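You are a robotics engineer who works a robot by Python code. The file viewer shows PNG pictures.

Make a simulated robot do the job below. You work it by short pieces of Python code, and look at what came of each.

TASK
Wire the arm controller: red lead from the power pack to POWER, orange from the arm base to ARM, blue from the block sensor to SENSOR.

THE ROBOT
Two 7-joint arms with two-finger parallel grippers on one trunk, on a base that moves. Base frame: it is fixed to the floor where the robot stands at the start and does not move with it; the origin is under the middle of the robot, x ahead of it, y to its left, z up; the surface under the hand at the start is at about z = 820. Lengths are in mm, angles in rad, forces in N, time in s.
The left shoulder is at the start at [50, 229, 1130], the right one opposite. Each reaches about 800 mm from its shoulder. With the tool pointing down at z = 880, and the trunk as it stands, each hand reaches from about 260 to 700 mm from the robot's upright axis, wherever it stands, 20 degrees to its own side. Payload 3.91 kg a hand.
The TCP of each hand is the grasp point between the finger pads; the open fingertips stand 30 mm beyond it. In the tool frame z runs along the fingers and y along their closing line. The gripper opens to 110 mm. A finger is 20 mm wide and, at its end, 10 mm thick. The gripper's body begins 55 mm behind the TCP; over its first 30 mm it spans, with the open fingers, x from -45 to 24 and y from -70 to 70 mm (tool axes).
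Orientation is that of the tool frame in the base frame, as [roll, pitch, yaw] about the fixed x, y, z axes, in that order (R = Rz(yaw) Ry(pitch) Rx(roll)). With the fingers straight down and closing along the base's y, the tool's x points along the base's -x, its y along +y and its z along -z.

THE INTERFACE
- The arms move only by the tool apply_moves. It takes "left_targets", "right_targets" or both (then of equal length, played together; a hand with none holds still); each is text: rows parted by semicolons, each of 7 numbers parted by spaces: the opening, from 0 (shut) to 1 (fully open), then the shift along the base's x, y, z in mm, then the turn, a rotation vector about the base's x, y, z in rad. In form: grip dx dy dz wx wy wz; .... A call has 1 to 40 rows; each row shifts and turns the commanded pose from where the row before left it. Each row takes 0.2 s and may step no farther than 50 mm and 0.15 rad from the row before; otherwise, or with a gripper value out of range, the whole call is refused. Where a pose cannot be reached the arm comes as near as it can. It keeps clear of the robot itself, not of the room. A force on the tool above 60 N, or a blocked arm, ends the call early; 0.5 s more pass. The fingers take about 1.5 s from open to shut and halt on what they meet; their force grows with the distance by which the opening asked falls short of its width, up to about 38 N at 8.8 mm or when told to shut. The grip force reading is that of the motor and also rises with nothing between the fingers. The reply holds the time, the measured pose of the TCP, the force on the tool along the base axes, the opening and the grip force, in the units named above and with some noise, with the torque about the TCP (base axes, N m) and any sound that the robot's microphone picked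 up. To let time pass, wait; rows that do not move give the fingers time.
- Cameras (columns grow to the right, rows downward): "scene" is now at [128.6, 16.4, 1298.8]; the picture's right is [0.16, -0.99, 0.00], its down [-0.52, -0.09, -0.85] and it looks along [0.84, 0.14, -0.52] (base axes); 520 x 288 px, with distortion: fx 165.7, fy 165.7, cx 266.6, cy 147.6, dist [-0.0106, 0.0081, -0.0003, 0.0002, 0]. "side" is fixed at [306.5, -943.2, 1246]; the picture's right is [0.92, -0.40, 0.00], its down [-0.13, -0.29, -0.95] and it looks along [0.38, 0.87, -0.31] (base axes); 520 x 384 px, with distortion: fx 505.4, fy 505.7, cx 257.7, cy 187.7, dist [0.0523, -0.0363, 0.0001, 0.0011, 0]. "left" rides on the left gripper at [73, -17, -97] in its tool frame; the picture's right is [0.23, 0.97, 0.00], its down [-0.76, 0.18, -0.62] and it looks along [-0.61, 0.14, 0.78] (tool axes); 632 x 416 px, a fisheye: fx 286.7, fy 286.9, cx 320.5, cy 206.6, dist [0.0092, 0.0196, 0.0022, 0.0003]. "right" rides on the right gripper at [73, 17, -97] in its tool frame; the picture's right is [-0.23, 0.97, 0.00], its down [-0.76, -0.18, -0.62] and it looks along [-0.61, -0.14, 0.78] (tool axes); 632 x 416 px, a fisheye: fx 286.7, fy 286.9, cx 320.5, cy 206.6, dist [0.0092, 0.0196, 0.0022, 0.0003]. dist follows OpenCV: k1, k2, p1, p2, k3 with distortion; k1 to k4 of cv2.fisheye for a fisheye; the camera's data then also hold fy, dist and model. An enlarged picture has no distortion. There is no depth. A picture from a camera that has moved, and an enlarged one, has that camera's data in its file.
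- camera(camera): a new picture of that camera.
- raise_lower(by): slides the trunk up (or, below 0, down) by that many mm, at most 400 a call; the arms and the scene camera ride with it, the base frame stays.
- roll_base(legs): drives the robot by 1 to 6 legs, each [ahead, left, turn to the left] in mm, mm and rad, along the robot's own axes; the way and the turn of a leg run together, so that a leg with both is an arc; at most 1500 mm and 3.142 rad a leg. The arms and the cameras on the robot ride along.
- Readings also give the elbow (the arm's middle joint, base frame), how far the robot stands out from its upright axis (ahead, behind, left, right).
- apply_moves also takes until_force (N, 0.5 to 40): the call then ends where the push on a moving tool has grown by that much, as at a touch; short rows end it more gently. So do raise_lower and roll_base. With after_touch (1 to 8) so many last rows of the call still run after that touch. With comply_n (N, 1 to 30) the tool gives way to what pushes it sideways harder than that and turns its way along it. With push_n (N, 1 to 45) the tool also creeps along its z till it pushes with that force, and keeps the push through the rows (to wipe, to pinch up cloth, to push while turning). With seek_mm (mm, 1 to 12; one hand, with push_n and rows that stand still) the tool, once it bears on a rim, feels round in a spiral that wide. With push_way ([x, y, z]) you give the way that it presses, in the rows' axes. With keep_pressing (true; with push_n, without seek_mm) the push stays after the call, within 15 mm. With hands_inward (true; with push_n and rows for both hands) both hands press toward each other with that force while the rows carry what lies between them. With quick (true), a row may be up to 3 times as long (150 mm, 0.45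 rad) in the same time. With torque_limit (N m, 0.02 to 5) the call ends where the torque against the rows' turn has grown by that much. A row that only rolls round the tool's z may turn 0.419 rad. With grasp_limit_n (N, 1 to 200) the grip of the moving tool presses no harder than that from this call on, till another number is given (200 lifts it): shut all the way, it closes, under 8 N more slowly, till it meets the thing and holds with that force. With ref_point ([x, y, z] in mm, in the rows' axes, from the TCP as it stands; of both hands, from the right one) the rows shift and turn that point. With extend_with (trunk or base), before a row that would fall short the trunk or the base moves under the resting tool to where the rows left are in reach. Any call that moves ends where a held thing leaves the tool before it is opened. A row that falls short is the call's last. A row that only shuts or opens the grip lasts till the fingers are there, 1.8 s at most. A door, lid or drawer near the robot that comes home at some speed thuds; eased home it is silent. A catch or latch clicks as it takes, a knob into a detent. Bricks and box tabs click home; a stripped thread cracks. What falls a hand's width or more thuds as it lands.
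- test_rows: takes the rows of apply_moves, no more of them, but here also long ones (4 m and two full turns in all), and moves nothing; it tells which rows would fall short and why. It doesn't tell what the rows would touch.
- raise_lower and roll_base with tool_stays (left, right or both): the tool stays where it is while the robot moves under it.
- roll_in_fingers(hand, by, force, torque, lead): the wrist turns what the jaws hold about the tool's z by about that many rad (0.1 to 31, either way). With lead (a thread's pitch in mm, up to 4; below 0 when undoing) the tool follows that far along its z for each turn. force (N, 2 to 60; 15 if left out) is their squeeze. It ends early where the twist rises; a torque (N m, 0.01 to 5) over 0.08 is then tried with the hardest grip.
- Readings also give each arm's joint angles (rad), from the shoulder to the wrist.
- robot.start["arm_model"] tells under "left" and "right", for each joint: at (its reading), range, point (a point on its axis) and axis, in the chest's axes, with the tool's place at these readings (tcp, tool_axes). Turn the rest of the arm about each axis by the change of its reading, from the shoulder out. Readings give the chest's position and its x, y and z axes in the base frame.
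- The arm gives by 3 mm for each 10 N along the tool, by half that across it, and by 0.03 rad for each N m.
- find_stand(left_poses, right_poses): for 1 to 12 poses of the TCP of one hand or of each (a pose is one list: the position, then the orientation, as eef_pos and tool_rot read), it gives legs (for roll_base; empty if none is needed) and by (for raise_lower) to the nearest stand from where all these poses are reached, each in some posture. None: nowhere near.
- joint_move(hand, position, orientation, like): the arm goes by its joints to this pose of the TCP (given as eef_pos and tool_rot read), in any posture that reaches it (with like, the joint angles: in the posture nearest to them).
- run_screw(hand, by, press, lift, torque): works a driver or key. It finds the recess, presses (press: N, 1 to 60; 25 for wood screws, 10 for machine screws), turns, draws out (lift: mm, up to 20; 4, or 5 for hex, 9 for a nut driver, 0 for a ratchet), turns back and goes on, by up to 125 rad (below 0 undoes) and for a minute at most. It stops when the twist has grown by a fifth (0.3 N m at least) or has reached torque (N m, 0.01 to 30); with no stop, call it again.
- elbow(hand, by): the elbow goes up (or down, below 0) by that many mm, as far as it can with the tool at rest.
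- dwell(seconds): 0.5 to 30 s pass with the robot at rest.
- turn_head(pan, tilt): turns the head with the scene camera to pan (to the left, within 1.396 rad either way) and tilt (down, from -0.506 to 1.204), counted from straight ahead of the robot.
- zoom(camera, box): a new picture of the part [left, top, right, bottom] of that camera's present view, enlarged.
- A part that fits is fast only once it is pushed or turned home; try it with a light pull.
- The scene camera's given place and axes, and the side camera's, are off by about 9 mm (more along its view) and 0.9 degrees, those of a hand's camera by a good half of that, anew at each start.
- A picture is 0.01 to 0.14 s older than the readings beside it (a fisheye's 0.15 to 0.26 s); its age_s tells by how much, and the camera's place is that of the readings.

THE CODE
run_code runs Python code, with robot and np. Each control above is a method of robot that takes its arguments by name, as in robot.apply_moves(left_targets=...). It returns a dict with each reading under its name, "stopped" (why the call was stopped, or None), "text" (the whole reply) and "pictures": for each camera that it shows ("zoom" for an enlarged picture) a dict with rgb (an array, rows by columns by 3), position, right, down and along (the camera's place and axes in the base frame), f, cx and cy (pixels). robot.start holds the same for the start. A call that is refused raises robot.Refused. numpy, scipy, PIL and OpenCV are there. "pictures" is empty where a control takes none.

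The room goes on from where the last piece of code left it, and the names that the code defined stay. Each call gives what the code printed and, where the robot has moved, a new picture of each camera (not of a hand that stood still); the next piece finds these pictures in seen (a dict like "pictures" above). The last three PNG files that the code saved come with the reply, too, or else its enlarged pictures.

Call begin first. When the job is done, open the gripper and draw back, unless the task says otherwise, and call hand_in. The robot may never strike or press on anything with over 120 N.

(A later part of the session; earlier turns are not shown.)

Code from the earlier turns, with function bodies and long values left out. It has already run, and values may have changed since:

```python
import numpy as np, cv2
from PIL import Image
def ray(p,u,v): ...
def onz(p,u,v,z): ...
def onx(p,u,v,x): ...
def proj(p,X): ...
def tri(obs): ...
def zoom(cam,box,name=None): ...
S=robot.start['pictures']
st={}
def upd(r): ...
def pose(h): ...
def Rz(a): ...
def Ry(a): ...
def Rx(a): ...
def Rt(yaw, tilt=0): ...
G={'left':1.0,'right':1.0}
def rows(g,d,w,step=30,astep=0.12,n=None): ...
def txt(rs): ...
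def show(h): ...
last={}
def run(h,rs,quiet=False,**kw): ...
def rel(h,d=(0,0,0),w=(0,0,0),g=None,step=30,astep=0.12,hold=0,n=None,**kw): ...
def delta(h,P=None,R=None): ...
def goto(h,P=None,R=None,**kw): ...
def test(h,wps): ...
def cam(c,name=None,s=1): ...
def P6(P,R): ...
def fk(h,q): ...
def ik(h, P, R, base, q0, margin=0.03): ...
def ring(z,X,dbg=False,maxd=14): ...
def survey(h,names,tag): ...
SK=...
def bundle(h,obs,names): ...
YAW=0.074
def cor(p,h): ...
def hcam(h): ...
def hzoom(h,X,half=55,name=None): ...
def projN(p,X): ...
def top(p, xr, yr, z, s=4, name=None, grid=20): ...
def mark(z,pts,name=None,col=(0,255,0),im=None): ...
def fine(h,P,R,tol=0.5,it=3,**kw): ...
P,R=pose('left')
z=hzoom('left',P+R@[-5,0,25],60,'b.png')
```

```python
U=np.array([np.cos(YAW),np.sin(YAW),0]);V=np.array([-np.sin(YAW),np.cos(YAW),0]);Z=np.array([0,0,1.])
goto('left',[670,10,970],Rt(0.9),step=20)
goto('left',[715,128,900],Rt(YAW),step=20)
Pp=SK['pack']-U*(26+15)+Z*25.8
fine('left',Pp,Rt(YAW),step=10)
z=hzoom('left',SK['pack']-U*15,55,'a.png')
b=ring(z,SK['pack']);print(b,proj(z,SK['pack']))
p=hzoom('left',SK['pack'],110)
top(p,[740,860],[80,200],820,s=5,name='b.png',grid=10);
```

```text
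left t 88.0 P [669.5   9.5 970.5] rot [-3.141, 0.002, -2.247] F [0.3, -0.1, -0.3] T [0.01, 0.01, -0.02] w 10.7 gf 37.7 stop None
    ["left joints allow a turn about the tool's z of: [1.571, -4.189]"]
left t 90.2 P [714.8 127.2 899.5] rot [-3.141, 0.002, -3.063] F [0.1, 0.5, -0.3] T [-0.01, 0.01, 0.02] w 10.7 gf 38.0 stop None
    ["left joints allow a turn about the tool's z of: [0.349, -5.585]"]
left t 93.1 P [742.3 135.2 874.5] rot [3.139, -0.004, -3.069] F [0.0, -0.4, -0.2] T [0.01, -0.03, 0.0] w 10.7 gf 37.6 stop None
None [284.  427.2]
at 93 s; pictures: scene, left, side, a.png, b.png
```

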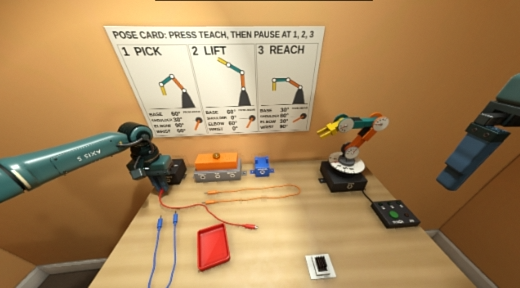

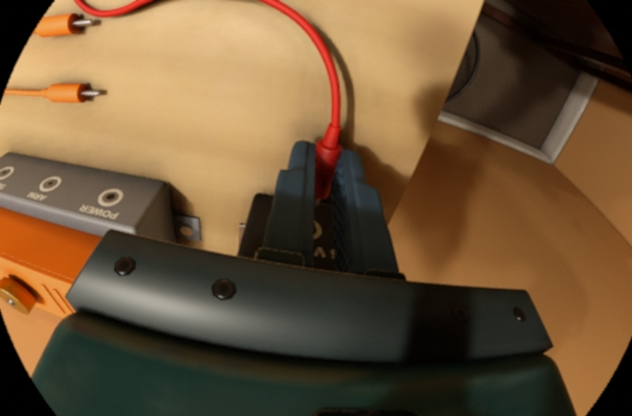

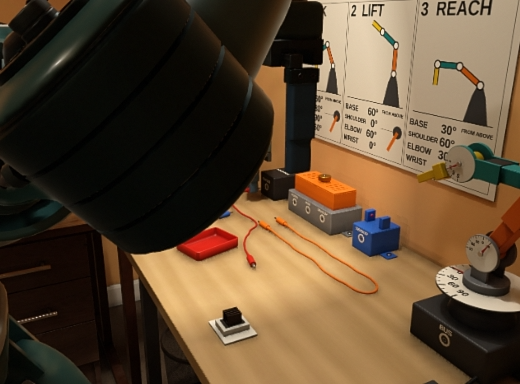

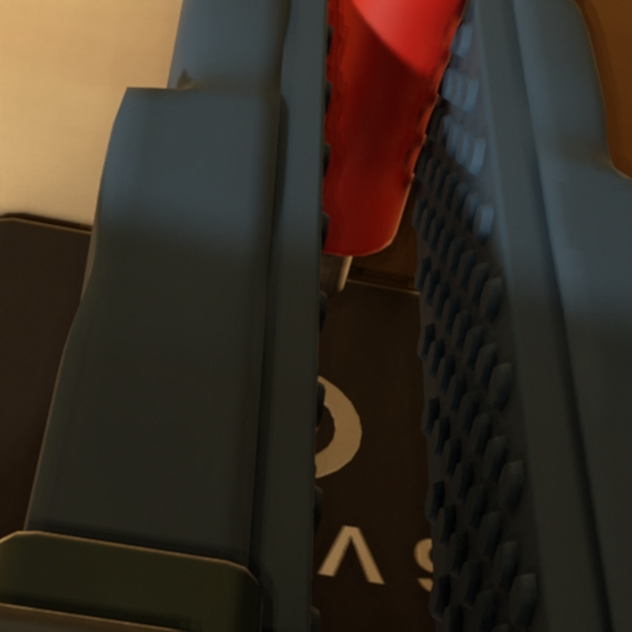

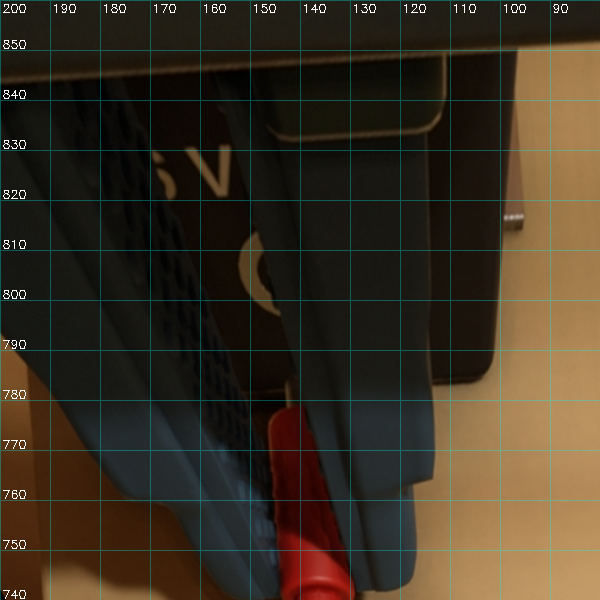

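```python
def circ(C,u,r,n=24):
    v=np.cross(Z,u);v/=np.linalg.norm(v);w=np.cross(u,v)
    return [C+r*(np.cos(t)*v+np.sin(t)*w) for t in np.linspace(0,2*np.pi,n,endpoint=False)]
def dots(z,pts,im=None,col=(0,255,0)):
    im=np.ascontiguousarray(z['rgb']).copy() if im is None else im
    for X in pts:
        c=proj(z,X); cv2.circle(im,(int(round(c[0])),int(round(c[1]))),1,col,-1)
    return im
def overlay(h,S_,tip,name,half=45,u=None,gain=1.0,ax=None):
    u=U if u is None else u
    P,R=pose(h); T=P+R@tip; a=-R[:,0] if ax is None else R@ax
    z=hzoom(h,(S_+T-a*20)/2,half)
    z2=dict(z); z2['rgb']=np.clip(z['rgb']*float(gain),0,255).astype(np.uint8)
    im=dots(z2,circ(S_,u,9)+[S_])
    im=dots(z,circ(T-a*11,a,6)+circ(T-a*39,a,6)+circ(T-a*2.7,a,2.7,12)+[T],im,(0,255,255))
    Image.fromarray(im).save(name); print('tip-socket (along,left,up)',np.array([(T-S_)@u,(T-S_)@np.cross(Z,u),(T-S_)[2]]))
    return z
tip=np.array([-26,0,25.8])
overlay('left',SK['pack'],tip,'a.png',55)
for d in [(0,-1,0),(0,-1,0),(0,0,-1),(0,0,-1),(0,0,0),(1,0,0),(0,1,0),(0,0,1)]:
    P0=pose('left')[0]; rel('left',d,hold=2,quiet=True); print(d,pose('left')[0]-P0,pose('left')[0],st['left_tool_rot'])
overlay('left',SK['pack'],tip,'b.png',55);
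```

```text
tip-socket (along,left,up) [-13.4   1.8   1.3]
(0, -1, 0) [-1.4 -2.3 -0.7] [740.9 132.9 873.8] [3.139, -0.004, -3.069]
(0, -1, 0) [-1.3 -0.9 -0.9] [739.6 132.  872.9] [3.139, -0.004, -3.069]
(0, 0, -1) [ 0.3 -1.1 -0.9] [739.9 130.9 872. ] [3.139, -0.004, -3.069]
(0, 0, -1) [ 1.2  0.3 -2.2] [741.1 131.2 869.8] [3.139, -0.004, -3.069]
(0, 0, 0) [ 0.   0.  -0.1] [741.1 131.2 869.7] [3.139, -0.004, -3.069]
(1, 0, 0) [-0.6  0.7  1.8] [740.5 131.9 871.5] [3.139, -0.004, -3.069]
(0, 1, 0) [ 1.5  2.2 -0.4] [742.  134.1 871.1] [3.14, -0.007, -3.069]
(0, 0, 1) [0.7 0.5 0.3] [742.7 134.6 871.4] [3.141, -0.006, -3.07]
tip-socket (along,left,up) [-13.1   1.1  -1.8]
at 99 s; pictures: scene, side, a.png, b.png
```

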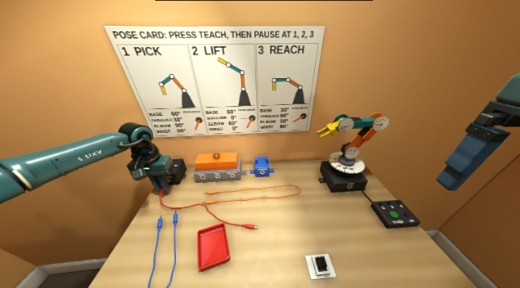

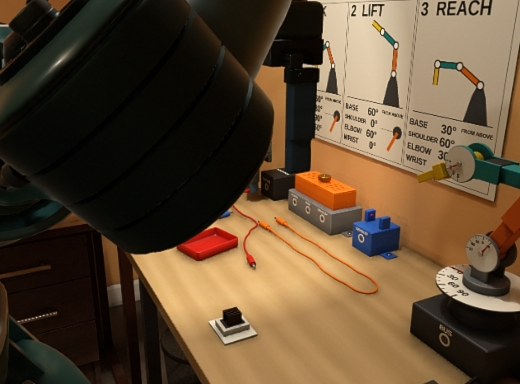

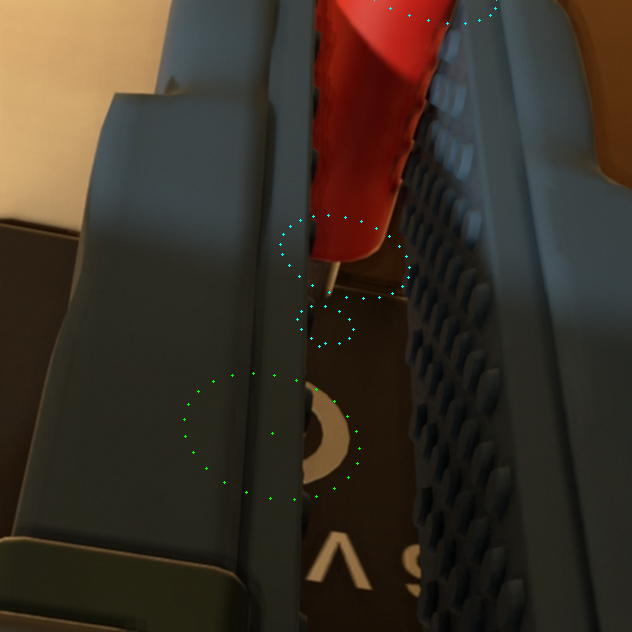

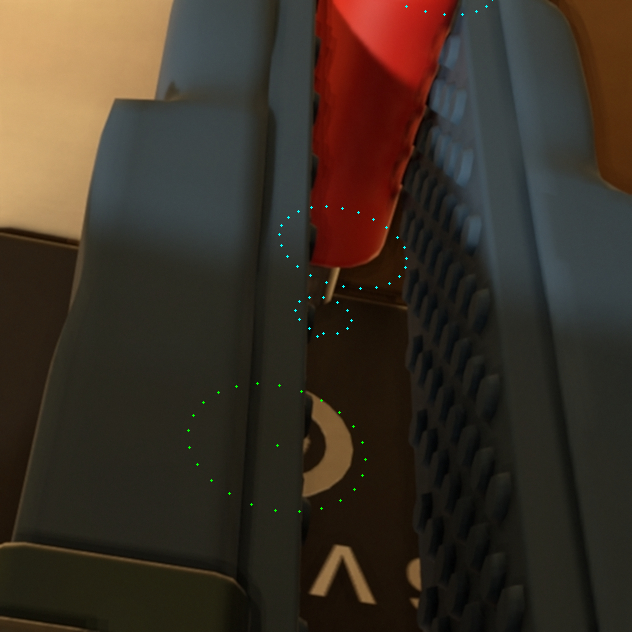

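```python
CO={'left':np.array([73,-17,-97.]),'right':np.array([73,17,-97.])}
ims=[]
for d in [(0,0,0),(0,-1,0),(0,1,0),(0,0,1),(0,0,-1),(-1,0,0),(1,0,0),(0,0,0)]:
    rel('left',d,hold=2,quiet=True); P,R=pose('left'); p=cam('left')
    z=zoom('left',[40,150,200,230])
    b=ring(cor(z,'left'),SK['POWER'])
    X=onx(cor(z,'left'),b[1],b[2],SK['POWER'][0]) if b else None
    print(d,P,p['position']-R@CO['left'],np.round(b[1:3],1) if b else None,X)
```

```text
(0, 0, 0) [742.8 134.6 871.4] [742.1 133.2 871.6] None None
(0, -1, 0) [741.3 132.6 872.6] [742.1 132.5 873.2] None None
(0, 1, 0) [741.4 132.6 872.6] [742.2 132.4 873.2] None None
(0, 0, 1) [741.7 133.7 872.3] [741.5 132.6 874.1] None None
(0, 0, -1) [742.  132.6 872.3] [742.3 131.8 872.6] None None
(-1, 0, 0) [741.4 132.6 871.1] [740.4 132.7 872.3] None None
(1, 0, 0) [741.4 134.  871.1] [742.2 133.7 872.4] None None
(0, 0, 0) [741.5 134.  871.3] [742.3 133.7 872.6] None None
at 104 s; pictures: scene, side, 265_zoom.png, 268_zoom.png, 271_zoom.png
```

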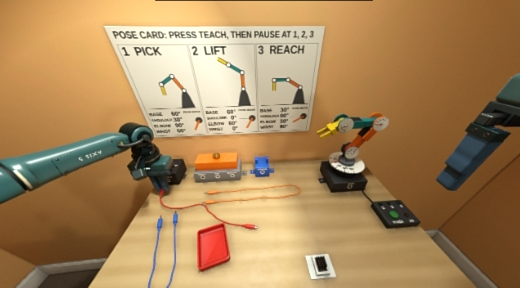

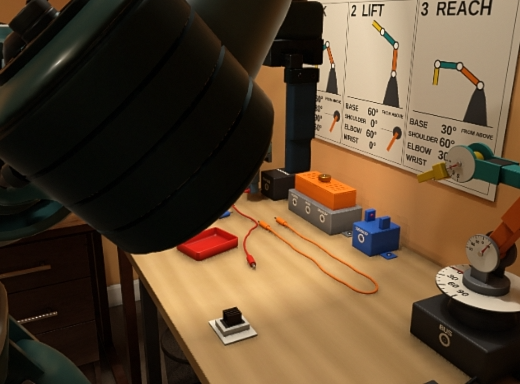

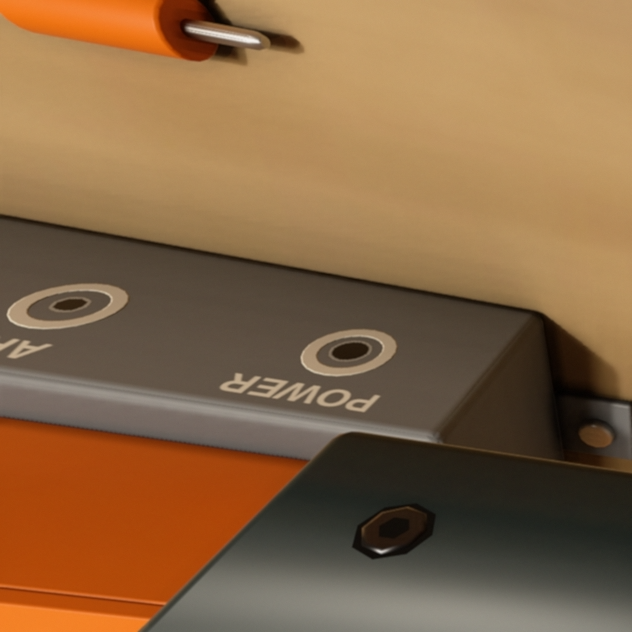

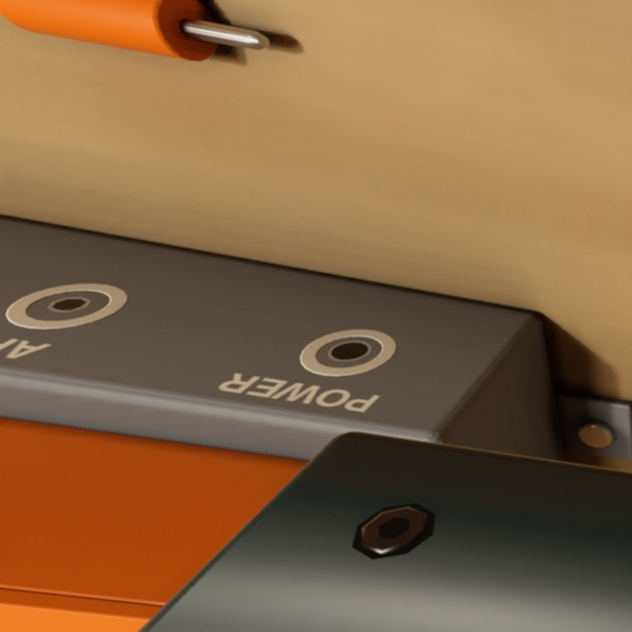

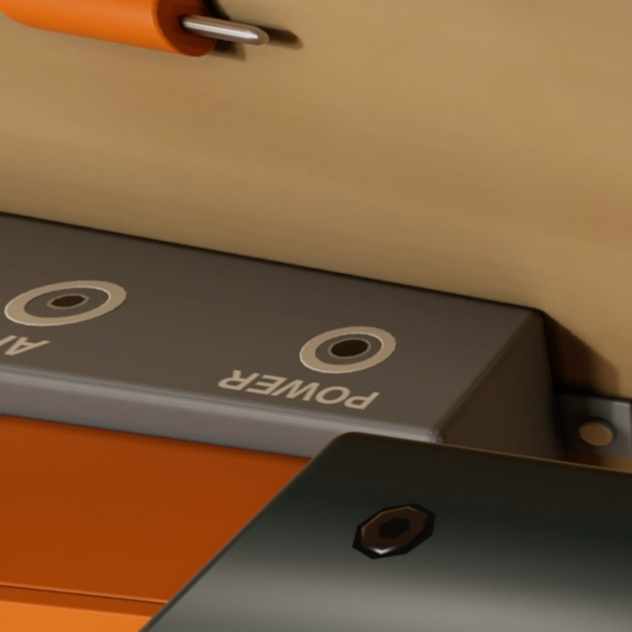

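```python
def cpose(h):
    p=cam(h); P,R=pose(h)
    return p['position']-R@CO[h],R
def overlay(h,S_,tip,name,half=45,u=None,gain=1.0,ax=None,pin=(11,2.7)):
    u=U if u is None else u
    P,R=cpose(h); T=P+R@tip; a=-R[:,0] if ax is None else R@ax
    z=hzoom(h,(S_+T-a*30)/2,half)
    z2=dict(z); z2['rgb']=np.clip(z['rgb']*float(gain),0,255).astype(np.uint8)
    im=dots(z2,circ(S_,u,8.3)+[S_])
    im=dots(z,circ(T-a*pin[0],a,6)+circ(T-a*(pin[0]+29),a,6)+circ(T-a*pin[1],a,pin[1],12)+[T],im,(0,255,255))
    Image.fromarray(im).save(name); print('tip-socket (along,left,up)',np.array([(T-S_)@u,(T-S_)@np.cross(Z,u),(T-S_)[2]]))
    return z
def align(h,S_,tip,gap,u=None,it=3,tol=0.6):
    u=U if u is None else u
    for i in range(it):
        P,R=cpose(h); d=S_-u*gap-(P+R@tip)
        if np.linalg.norm(d)<tol: break
        rel(h,d,step=4,hold=2,quiet=True,until_force=4)
        if st['stopped']: print(st['stopped']); break
    show(h)
align('left',SK['pack'],tip,4)
overlay('left',SK['pack'],tip,'a.png',55,gain=1.5);
```

```text
left t 107.2 P [750.2 134.8 872.9] rot [3.141, -0.004, -3.069] F [-0.9, 0.0, -0.7] T [0.01, 0.0, 0.03] w 10.7 gf 38.3 stop None
tip-socket (along,left,up) [-5.7  0.4  0.5]
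at 107 s; pictures: scene, left, side, a.png
```

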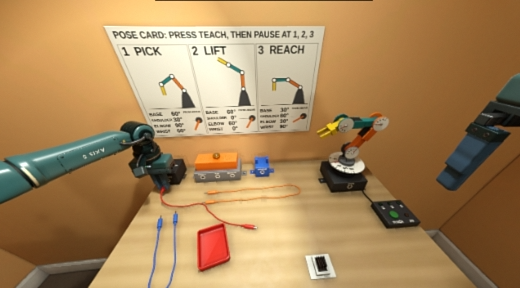

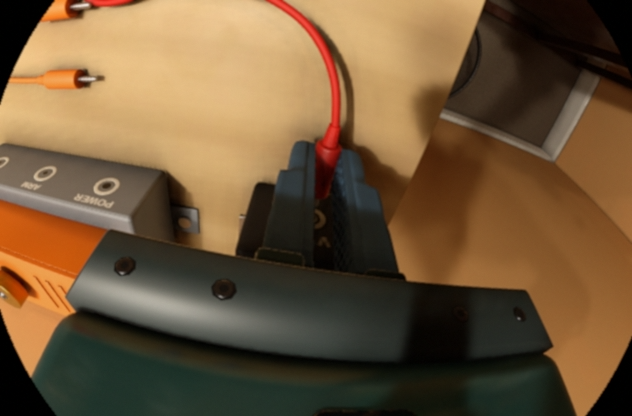

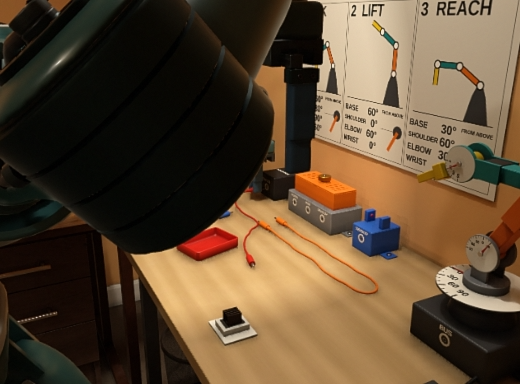

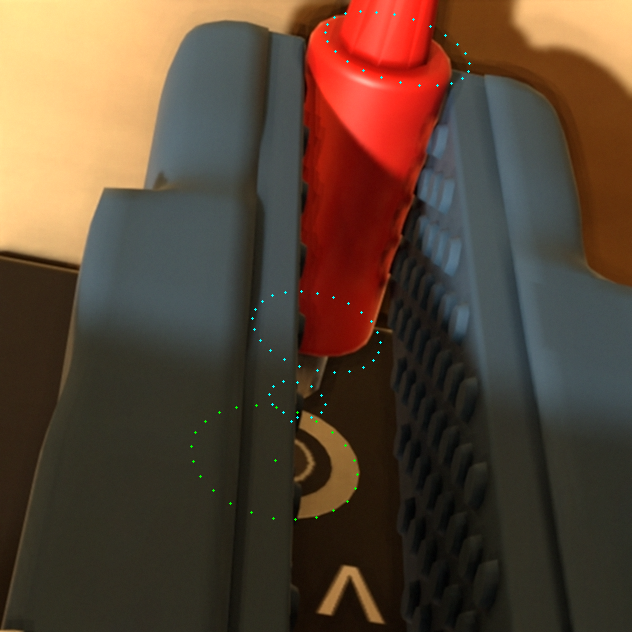

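```python
def state(h,S_,tip,u=None):
    u=U if u is None else u
    P,R=cpose(h); T=P+R@tip
    F=np.array(st[h+'_force'])
    print('  tip-socket',np.array([(T-S_)@u,(T-S_)@np.cross(Z,u),(T-S_)[2]]),'F',F,'T',st[h+'_wrist_torque'],'w',st[h+'_grip_width'])
rel('left',V*0.8+Z*0.3,quiet=True)
rel('left',U*12,step=0.8,until_force=4)
upd(robot.dwell(seconds=0.6)); state('left',SK['pack'],tip)
overlay('left',SK['pack'],tip,'a.png',55,gain=1.5);
```

```text
left t 110.6 P [759.  135.9 874. ] rot [-3.139, -0.003, -3.064] F [-0.8, -2.7, 1.8] T [-0.02, -0.02, -0.07] w 10.7 gf 37.0 stop stopped in row 12 (left hand): the force on the tool changed by as much as was asked; the commanded pose now lies on the row's line, as far along as the tool got
    ["left joints allow a turn about the tool's z of: [0.175, -5.585]", "stopped in row 12 (left hand): the force on the tool changed by as much as was asked; the commanded pose now lies on the row's line, as far along as the tool got"]
  tip-socket [ 3.8 -0.6  1.3] F [ 0.7 -2.6  1.3] T [-0.05, -0.08, -0.06] w 10.7
tip-socket (along,left,up) [ 3.8 -0.6  1.3]
at 111 s; pictures: scene, left, side, a.png
```

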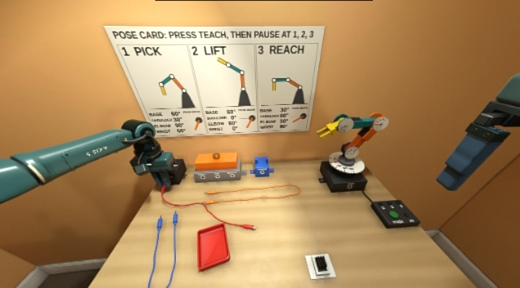

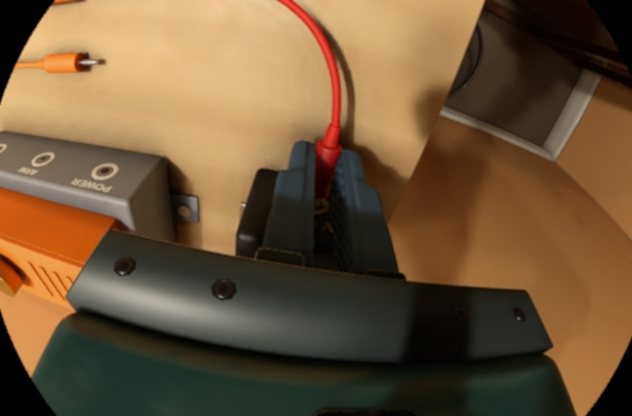

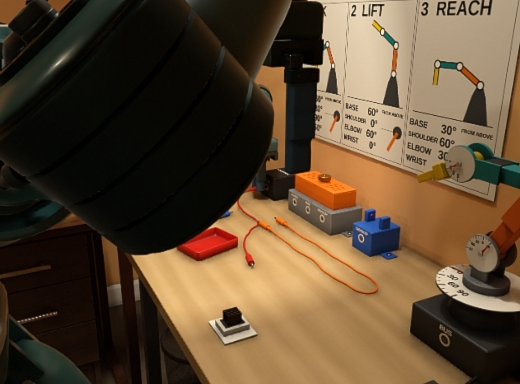

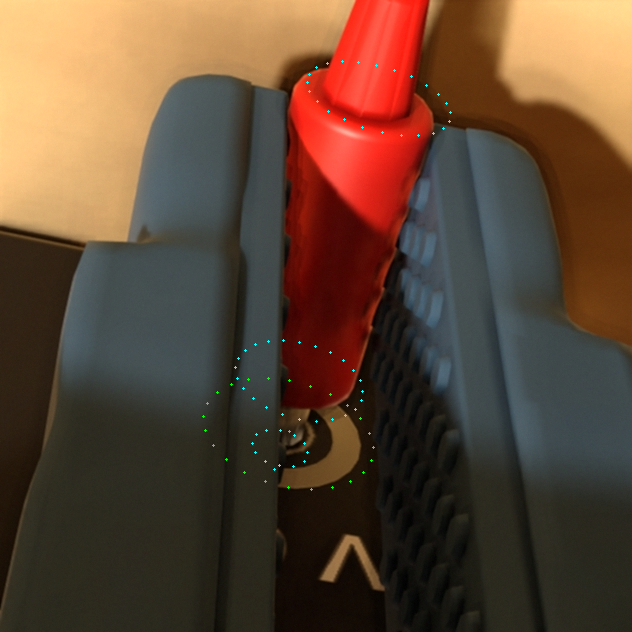

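```python
def push(h,S_,tip,u=None,fmax=22,n=14,stepmm=1.0):
    u=U if u is None else u
    for i in range(n):
        F=np.array(st[h+'_force']); Fl=F-u*(F@u)
        lat=np.clip(Fl*0.12,-0.6,0.6)
        run(h,[[G[h],*(u*stepmm+lat),0,0,0]]+[[G[h],0,0,0,0,0,0]]*3,quiet=True)
        state(h,S_,tip,u)
        if st['stopped']: print(st['stopped']);break
        t=last['r']['text']
        for l in t.split('\n'):
            if 'sound' in l or 'click' in l or 'heard' in l: print(l)
        if -(np.array(st[h+'_force'])@u)>fmax: break
push('left',SK['pack'],tip,fmax=18)
overlay('left',SK['pack'],tip,'a.png',55,gain=1.5);
print(last['r']['text'])
```

```text
tip-socket [ 2.2 -0.2  1.5] F [ 0.6 -2.9  0.5] T [-0.08, 0.0, -0.09] w 10.7
  tip-socket [3.5 1.3 1.3] F [-2.6 -2.1  0.8] T [-0.05, 0.02, -0.07] w 10.7
  tip-socket [4.1 0.9 2.2] F [-3.6 -2.1  1.7] T [-0.01, 0.08, -0.01] w 10.7
  tip-socket [4.6 0.4 1. ] F [-5.8 -2.1  3.2] T [-0.05, 0.1, -0.03] w 10.7
  tip-socket [ 5.2 -0.1  2.5] F [-6.4 -3.2  1.8] T [-0.11, 0.11, -0.04] w 10.7
  tip-socket [6.4 1.3 1.3] F [-7.6 -2.2  1.1] T [-0.03, 0.19, 0.0] w 10.7
  tip-socket [6.6 1.1 1.3] F [-9.2 -1.3  0.6] T [0.0, 0.18, -0.05] w 10.7
  tip-socket [5.1 0.7 2.9] F [-10.4  -1.7   0.4] T [-0.09, 0.25, -0.02] w 10.7
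  tip-socket [5.2 1.1 2.8] F [-11.1  -1.7   1.4] T [-0.04, 0.24, -0.03] w 10.7
  tip-socket [ 8.7 -0.2  2.1] F [-10.   -2.    1.6] T [-0.04, 0.21, -0.02] w 10.7
  tip-socket [ 9.2 -0.1  1.4] F [-9.6 -1.7  0.7] T [-0.08, 0.24, -0.06] w 10.7
heard: snap
  tip-socket [10.3 -0.1  1.9] F [-9.3 -2.9  0.1] T [-0.02, 0.2, -0.02] w 10.7
  tip-socket [11.1  1.1  1.1] F [-10.6  -0.3   1.7] T [0.01, 0.23, 0.0] w 10.7
  tip-socket [11.9 -0.1  1. ] F [-13.4  -0.6   2. ] T [-0.03, 0.29, 0.0] w 10.7
tip-socket (along,left,up) [11.9 -0.1  1. ]
t: 123.8
left_eef_pos: [766.9, 137.2, 875.0]
left_tool_rot: [3.138, -0.025, -3.06]
left_force: [-13.4, -0.6, 2.0]
left_mean force: [-13.05, -0.39, 1.51]
left_wrist_torque: [-0.03, 0.29, 0.0]
left_grip_width: 10.7
left_grasp_force: 38.0
left_joint angles: [1.368, 0.81, -1.454, 1.169, -1.679, 1.515, -2.705]
left_elbow: [486.4, 222.5, 1091.4]
right_eef_pos: [489.5, -520.6, 1151.4]
right_tool_rot: [-3.14, 0.003, 3.139]
right_force: [0.4, 0.2, -0.3]
right_mean force: [-0.26, -0.05, 0.05]
right_wrist_torque: [0.02, 0.0, -0.04]
right_grip_width: 110.4
right_grasp_force: 0.0
right_joint angles: [2.339, 1.293, -1.607, 2.182, -0.958, 2.0, -2.119]
right_elbow: [335.5, -739.3, 1204.7]
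left joints allow a turn about the tool's z of: [0.175, -5.76]
trunk travel left (down, up): [-354.0, 149.0]
robot x, y, heading: [211.9, -218.5, -0.0]
stands out: [605.0, 295.0, 501.0, 584.0]
chest position: [209.4, -218.0, 1133.0]
chest axes: [[1.0, -0.0014, 0.0014], [0.0014, 1.0, 0.0001], [-0.0014, -0.0001, 1.0]]
head pan, tilt: [0.0, 0.602]
at 124 s; pictures: scene, left, side, a.png
```

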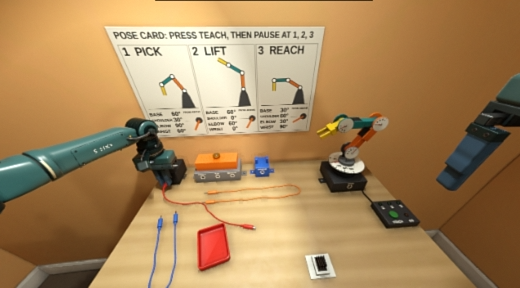

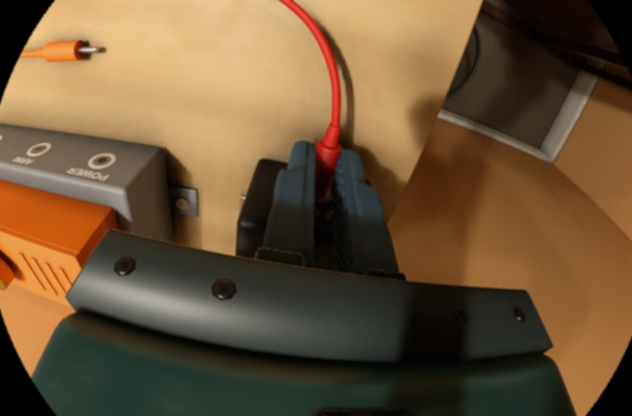

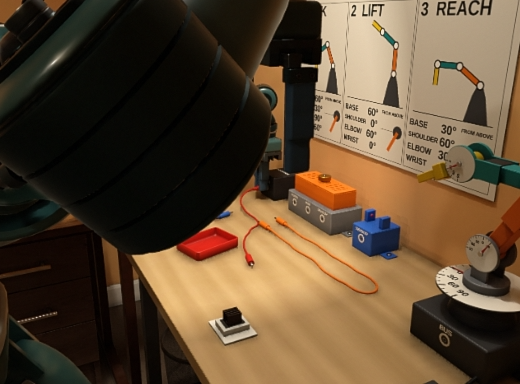

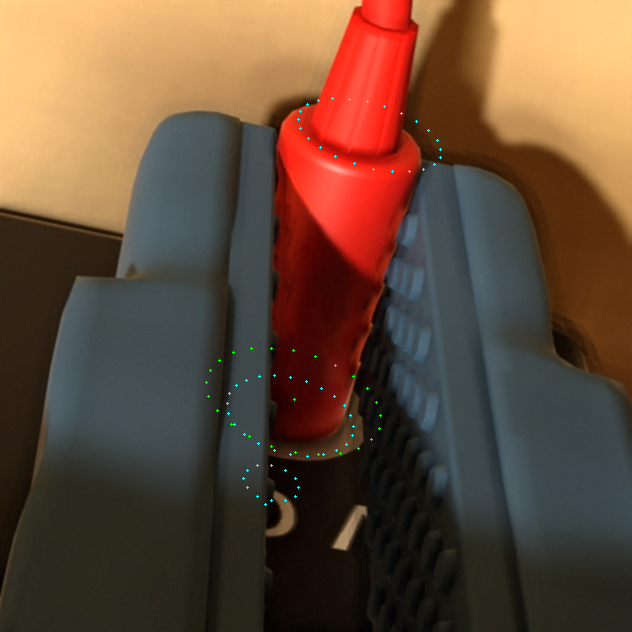

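```python
push('left',SK['pack'],tip,fmax=17,n=3)
def unload(h,S_,tip,u=None,pull=2.5):
    u=U if u is None else u
    for i in range(12):
        F=np.array(st[h+'_mean force'] if h+'_mean force' in last['r'] else st[h+'_force']); fa=F@u
        if fa>pull: break
        s=1.5 if fa<-6 else 0.7
        lat=np.clip((F-u*fa)*0.12,-0.5,0.5)
        run(h,[[G[h],*(-u*s+lat),0,0,0]]+[[G[h],0,0,0,0,0,0]]*3,quiet=True); state(h,S_,tip,u)
        for l in last['r']['text'].split('\n'):
            if 'heard' in l: print(l)
unload('left',SK['pack'],tip)
overlay('left',SK['pack'],tip,'a.png',55,gain=1.5);
```

```text
tip-socket [10.9 -0.2  0.9] F [-15.8  -2.5   1. ] T [-0.04, 0.35, -0.04] w 10.7
  tip-socket [11.  -0.8  1.5] F [-21.2  -1.7   2.3] T [-0.03, 0.38, -0.03] w 10.7
  tip-socket [10.1  1.   1.9] F [-14.9  -2.5  -0.1] T [-0.07, 0.36, -0.05] w 10.7
  tip-socket [10.   0.4  0.7] F [-10.8  -1.9  -0.1] T [-0.02, 0.28, -0.03] w 10.7
  tip-socket [10.8 -0.5  1.2] F [-8.3 -0.7 -1.5] T [0.01, 0.25, -0.05] w 10.7
  tip-socket [10.   0.4  1.2] F [-2.7  0.1 -1.8] T [0.02, 0.15, -0.04] w 10.7
  tip-socket [10.1  0.4  1.3] F [-4.2 -1.  -0.9] T [0.0, 0.1, -0.04] w 10.7
  tip-socket [11.7  0.7  0.8] F [-3.1  1.5 -1.4] T [0.03, 0.12, -0.01] w 10.7
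  tip-socket [10.8  0.4  1.5] F [ 0.   1.6 -3.5] T [0.03, 0.08, 0.07] w 10.7
  tip-socket [10.8  0.3  1.5] F [ 1.   2.4 -2.6] T [0.09, 0.08, 0.01] w 10.7
  tip-socket [9.8 0.9 0.7] F [ 2.4  3.6 -3.2] T [0.08, 0.03, 0.07] w 10.7
tip-socket (along,left,up) [9.8 0.9 0.7]
at 134 s; pictures: scene, side, a.png
```

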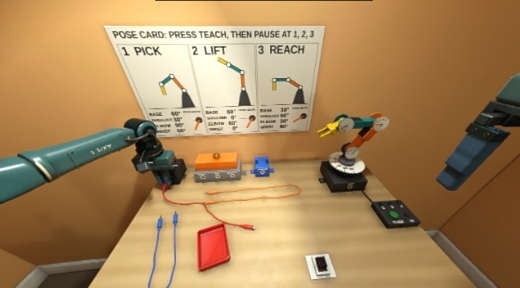

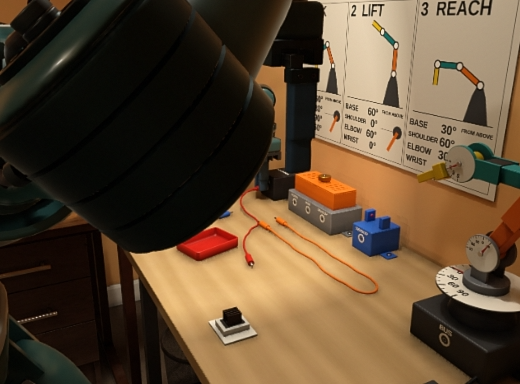

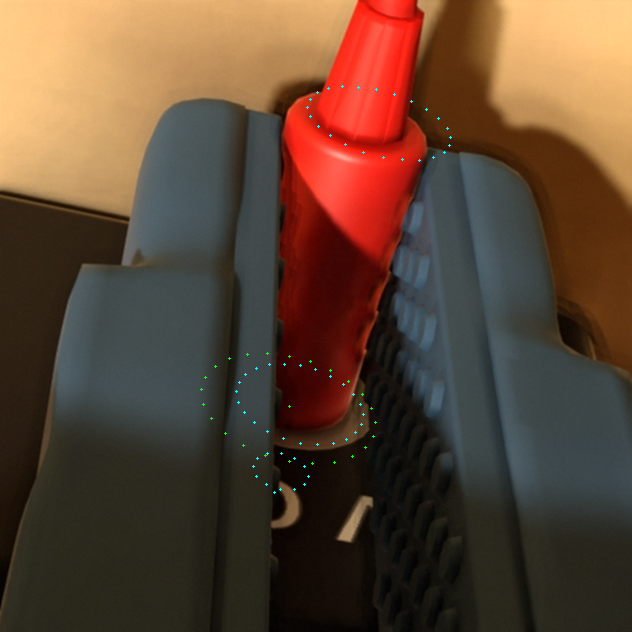

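```python
def release(h,u=None,g=0.27,up=60):
    u=U if u is None else u
    F=np.array(st[h+'_force'])
    rel(h,np.clip(F*0.15,-0.8,0.8)+u*0.3,hold=2,quiet=True)
    rel(h,g=g,hold=2,quiet=True)
    rel(h,Z*up-u*4,step=10,until_force=6)
release('left')
goto('left',[700,90,940],Rt(0.5),g=0.6,hold=2)
hzoom('left',SK['pack']-U*15,45,'a.png')
goto('left',[640,-60,1000],Rt(0.07),g=1,hold=2)
p=hcam('left'); top(p,[520,860],[-260,200],824,s=2,name='b.png',grid=20);
```

```text
left t 138.5 P [760.1 135.4 934.9] rot [3.14, -0.004, -3.061] F [0.6, 0.1, -0.3] T [0.0, -0.01, -0.02] w 29.6 gf 0.1 stop None
    ["left joints allow a turn about the tool's z of: [0.349, -5.585]"]
left t 139.9 P [700.9  89.5 939.2] rot [-3.137, 0.002, -2.642] F [0.3, -0.7, -0.4] T [0.0, 0.02, -0.01] w 65.5 gf 0.0 stop None
    ["left joints allow a turn about the tool's z of: [0.873, -4.887]"]
left t 141.6 P [ 641.8  -58.4 1000.9] rot [3.136, -0.002, -3.071] F [0.5, 0.0, 0.6] T [0.02, 0.03, -0.03] w 109.9 gf 0.2 stop None
    ["left joints allow a turn about the tool's z of: [1.047, -4.887]"]
at 142 s; pictures: scene, left, side, a.png, b.png
```

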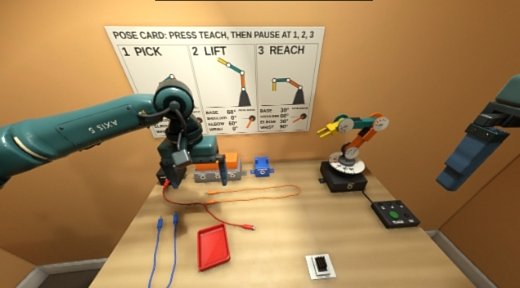

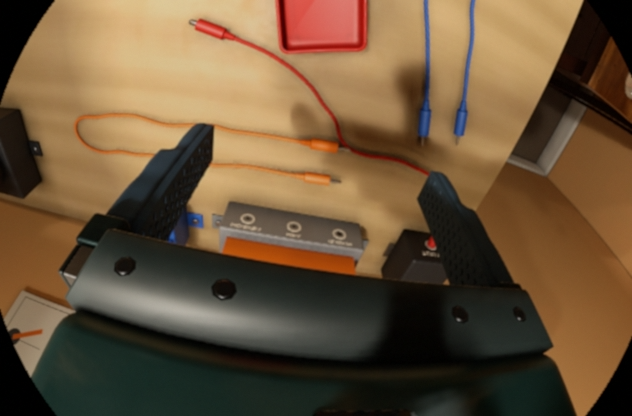

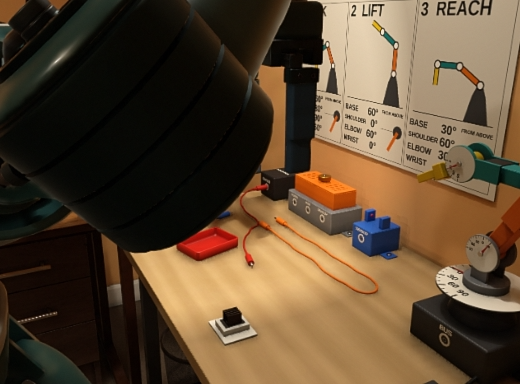

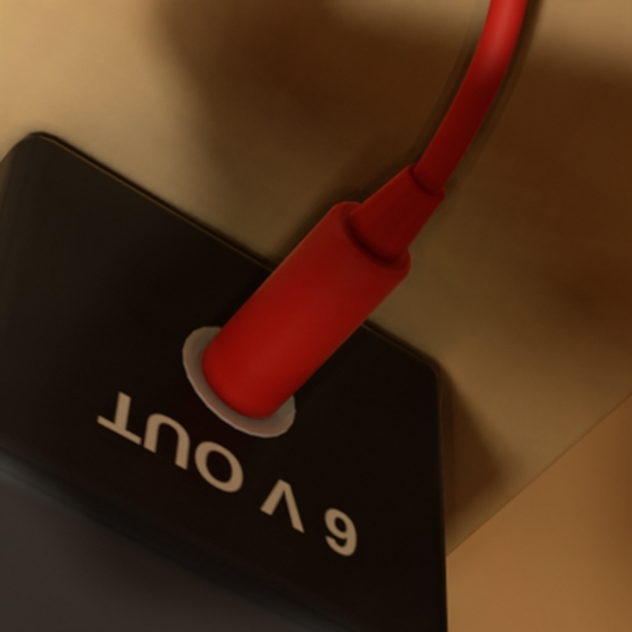

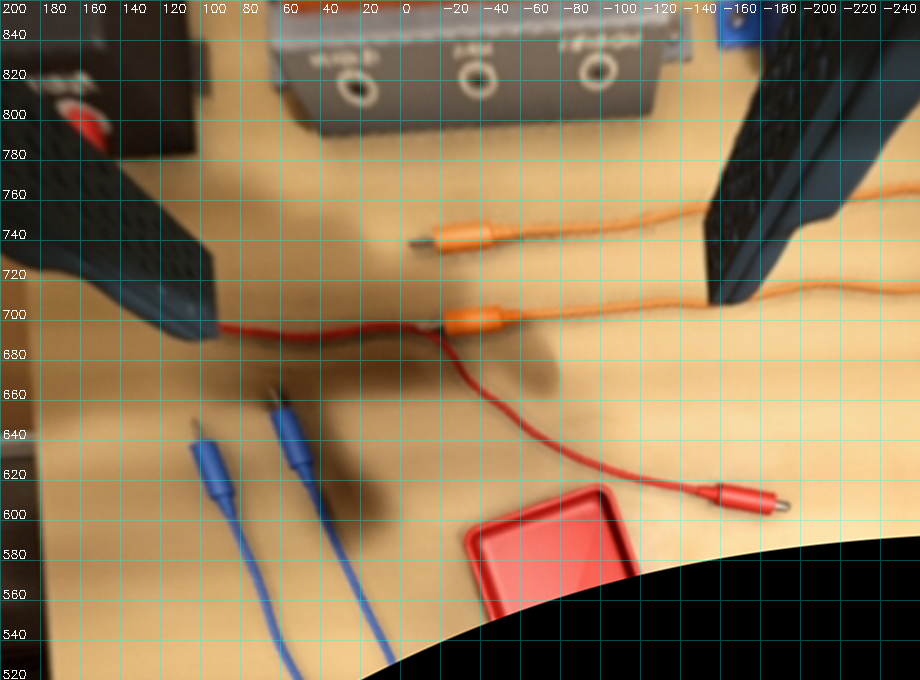

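```python
print('bottle cap',tri([(S['scene'],137,184),(S['side'],96,131),(S['left'],590,117)]))
base=(212,-140,0,1133)
qLf=np.array([1.4,0.4,-1.42,1.2,1.39,-1.53,0.6]);qRf=np.array([1.4,0.4,-1.42,1.2,1.39,-1.53,0.3])
for h,q0,L in [('left',qLf,[('B',[610,-170,852],Rt(-1.75)),('hold',[620,100,1080],Rt(-0.8)),('POWER',[778,11,873],Rt(YAW)),('or',[741,-33,852],Rt(1.65)),('blue',[636,54,852],Rt(.35)),('SENS',[786,-99,873],Rt(YAW)),('sensor',[804,-214,873],Rt(YAW))]),
               ('right',qRf,[('or',[700,-38,852],Rt(1.65)),('BUS',[720,-525,880],Rt(YAW)),('sensor',[804,-214,873],Rt(YAW))])]:
    for n,P,R in L:
        q,e,ea,el=ik(h,P,R,base,q0)
        print(h,n,' '.join('%.2f'%x for x in q),round(e,1),round(ea,3),el)
```

```text
bottle cap (array([424.7, 439.8, 961.5]), array([11.2, 21.1, 11.6]))
left B 1.36 0.18 -1.62 1.65 1.35 -1.50 -0.27 0.0 0.0 [ 563.3  125.9 1067. ]
left hold 1.64 0.93 -1.20 1.92 1.76 -1.96 0.23 0.0 0.0 [ 460.7  326.9 1153.7]
left POWER 1.36 0.43 -1.43 1.20 1.38 -1.54 0.83 0.0 0.0 [ 545.7  201.4 1075. ]
left or 1.22 0.39 -1.30 1.34 1.22 -1.61 2.55 0.0 0.0 [ 539.3  189.8 1035.9]
left blue 1.23 0.84 -1.44 1.90 1.31 -1.53 1.41 0.0 0.0 [ 472.5  305.6 1060.3]
left SENS 1.38 0.12 -1.45 0.95 1.36 -1.54 0.89 0.0 0.0 [ 567.   106.4 1076.5]
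left sensor 1.44 -0.37 -1.57 0.27 1.49 -1.43 0.72 8.0 0.038 [ 541.2  -42.2 1096.5]
right or 1.36 -0.15 -1.55 0.99 1.37 -1.50 -0.51 0.0 0.0 [ 558.4 -302.1 1068.7]
right BUS 1.32 1.02 -1.40 1.43 1.45 -1.51 0.32 0.0 0.0 [ 436.4 -622.8 1091.9]
right sensor 1.38 0.16 -1.44 0.89 1.36 -1.53 0.65 0.0 0.0 [ 566.4 -397.8 1078. ]
at 142 s; pictures: none, as the robot has not moved
```

```python
def bnow(): 
    b=st['robot x, y, heading']; return (st['chest position'][0],st['chest position'][1],b[2],st['chest position'][2])
def jm(h,P,R,q0):
    q,e,ea,el=ik(h,P,R,bnow(),q0); print(np.round(q,2).tolist(),e,ea)
    r=upd(robot.joint_move(hand=h,position=[float(a) for a in P],orientation=P6(P,R)[3:],like=[float(a) for a in q])); show(h); print(st[h+'_joint angles'])
goto('left',[580,-20,1060],Rt(0))
jm('left',[580,-20,1060],Rt(0),np.array([1.6,0.7,-1.3,1.9,1.6,-1.9,1.0]))
jm('right',[540,-500,1060],Rt(0),np.array([1.6,1.0,-1.3,2.0,1.6,-1.9,1.0]))
r=upd(robot.roll_base(legs=[[0,78,0]])); print(r['stopped'],st['robot x, y, heading'])
```

```text
left t 142.8 P [ 577.1  -18.6 1060.1] rot [-3.135, 0.001, 3.139] F [-0.1, 0.4, -0.3] T [0.02, 0.01, -0.03] w 109.9 gf 0.0 stop None
    ["left joints allow a turn about the tool's z of: [1.047, -5.061]"]
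[1.62, 0.89, -1.22, 2.09, 1.8, -1.89, 1.23] 0.0004877175818197047 1.7435592488148147e-06
left t 148.2 P [ 581.1  -19.4 1058.8] rot [-3.141, -0.001, 3.139] F [0.5, 0.2, 0.4] T [-0.01, 0.01, -0.02] w 109.9 gf 0.1 stop None
[1.628, 0.902, -1.229, 2.091, 1.805, -1.885, 1.232]
[1.64, 1.23, -1.21, 2.22, 1.86, -1.89, 1.04] 0.00048030164951971723 1.5032298973251459e-06
right t 153.7 P [ 541.1 -499.6 1059. ] rot [-3.14, -0.001, -3.14] F [0.2, -0.1, 0.0] T [0.0, 0.01, 0.0] w 110.4 gf 0.1 stop None
[1.766, 1.241, -1.347, 2.22, 1.876, -1.854, 1.026]
None [211.2, -140.5, 0.002]
at 155 s; pictures: scene, right, left, side
```

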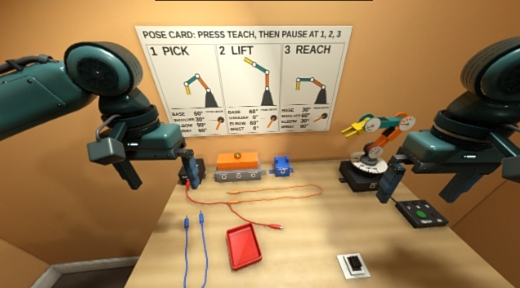

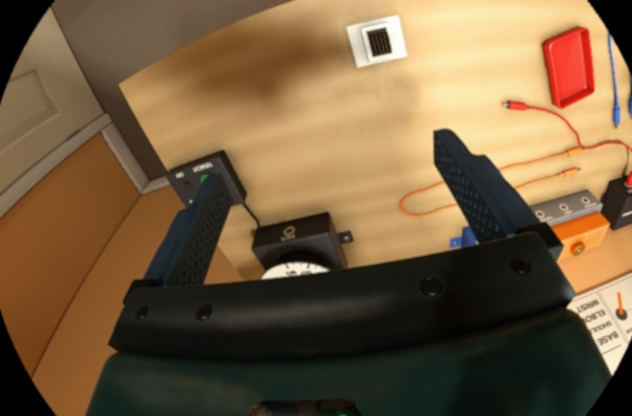

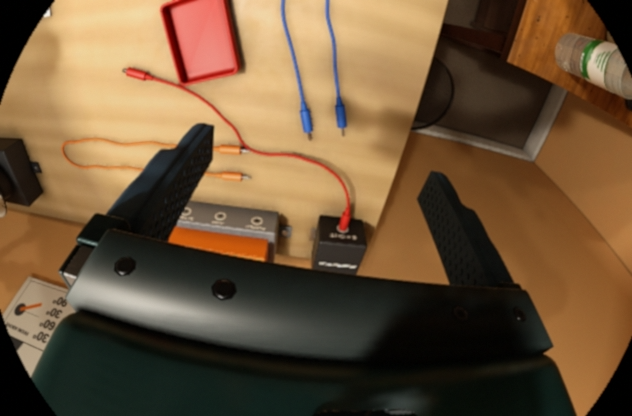

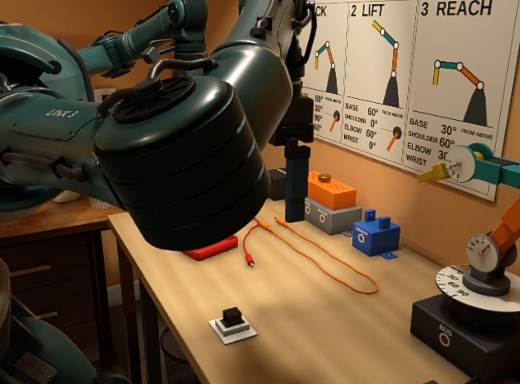

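```python
goto('right',[560,-420,1000],Rt(0,0.6),hold=2)
zs1=zoom('side',[380,120,520,384],'a.png')
zc1=zoom('scene',[325,100,425,200],'b.png')
zr1=hzoom('right',[780,-520,930],130,'c.png')
```

```text
right t 156.6 P [ 555.9 -421.6 1017. ] rot [-3.141, 0.434, 3.142] F [-0.6, 0.1, -0.4] T [0.02, -0.01, 0.0] w 110.4 gf 0.1 stop None
    ['right hand out of reach, approached as far as the arm can: row 4 (row 4: joint 4 at its end (1 is at the shoulder); short by 5.0 mm and 0.052 rad)', "right joints allow a turn about the tool's z of: [1.92, -4.014]"]
at 157 s; pictures: scene, right, side, a.png, b.png, c.png
```

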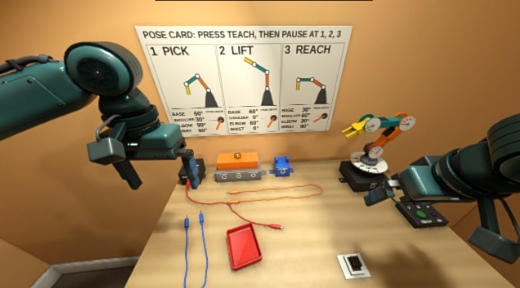

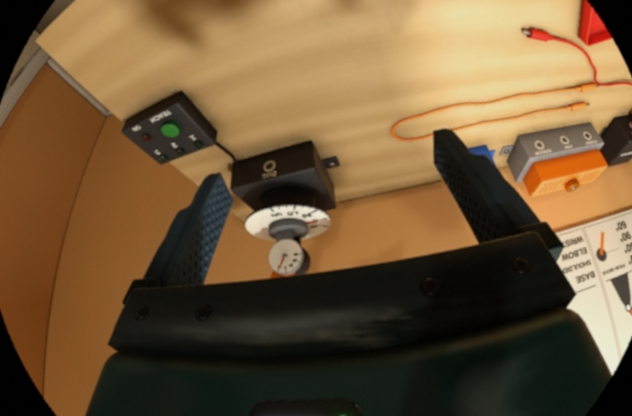

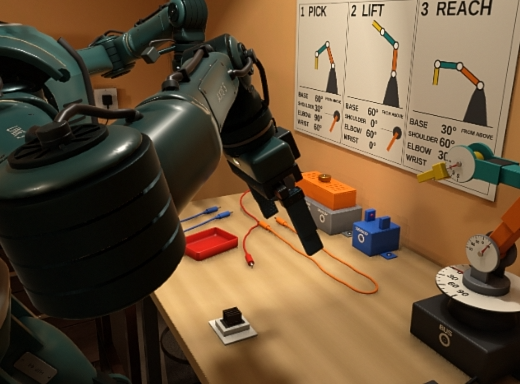

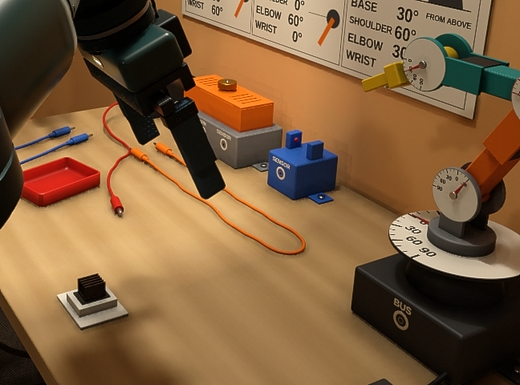

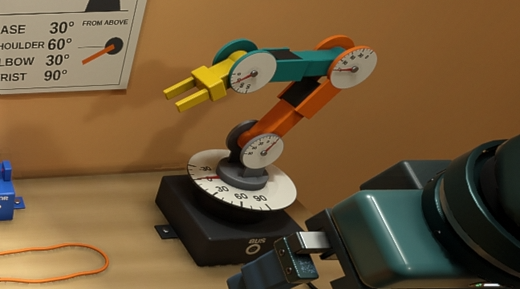

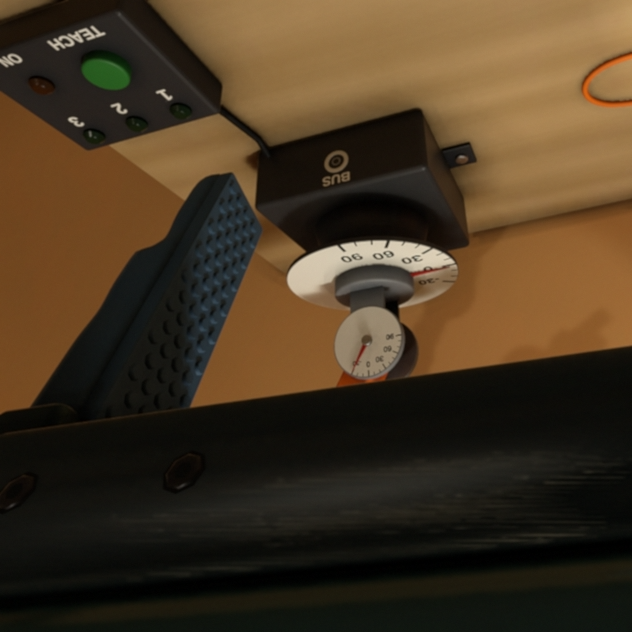

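```python
print('BUS',tri([(zs1,401,320),(zc1,254,250),(zr1,336,161)]))
print('shoulder dial',tri([(zs1,455,194),(zc1,264,150),(zr1,366,341)]))
print('wrist dial',tri([(zs1,422,65),(zc1,253,73)]))
print('tip',tri([(zs1,365,88),(zc1,177,105)]))
print('elbow',onx(zc1,354,68,795))
print('dial 90',tri([(zs1,427,262),(zc1,262,209),(zr1,341,244)]))
print('corners',onz(zr1,420,109,820),onz(zr1,263,152,820), 'pendant',onz(zr1,222,85,835),onz(zr1,147,0,835))
```

```text
BUS (array([ 751.4, -518.8,  846.8]), array([7.2, 4. , 5.2]))
shoulder dial (array([ 801.2, -517. ,  961.1]), array([4.4, 1.7, 4.6]))
wrist dial (array([ 797.5, -465.6, 1067.3]), array([1.9, 1.9]))
tip (array([ 798.7, -396. , 1026.5]), array([1.4, 1.4]))
elbow [ 795.  -568.9 1072.2]
dial 90 (array([ 770.6, -521.5,  900.3]), array([8.5, 4.9, 3.8]))
corners [ 742.5 -452.7  820. ] [ 751.4 -572.   820. ] pendant [ 668.6 -553.8  835. ] [ 607.1 -556.6  835. ]
at 157 s; pictures: none, as the robot has not moved
```

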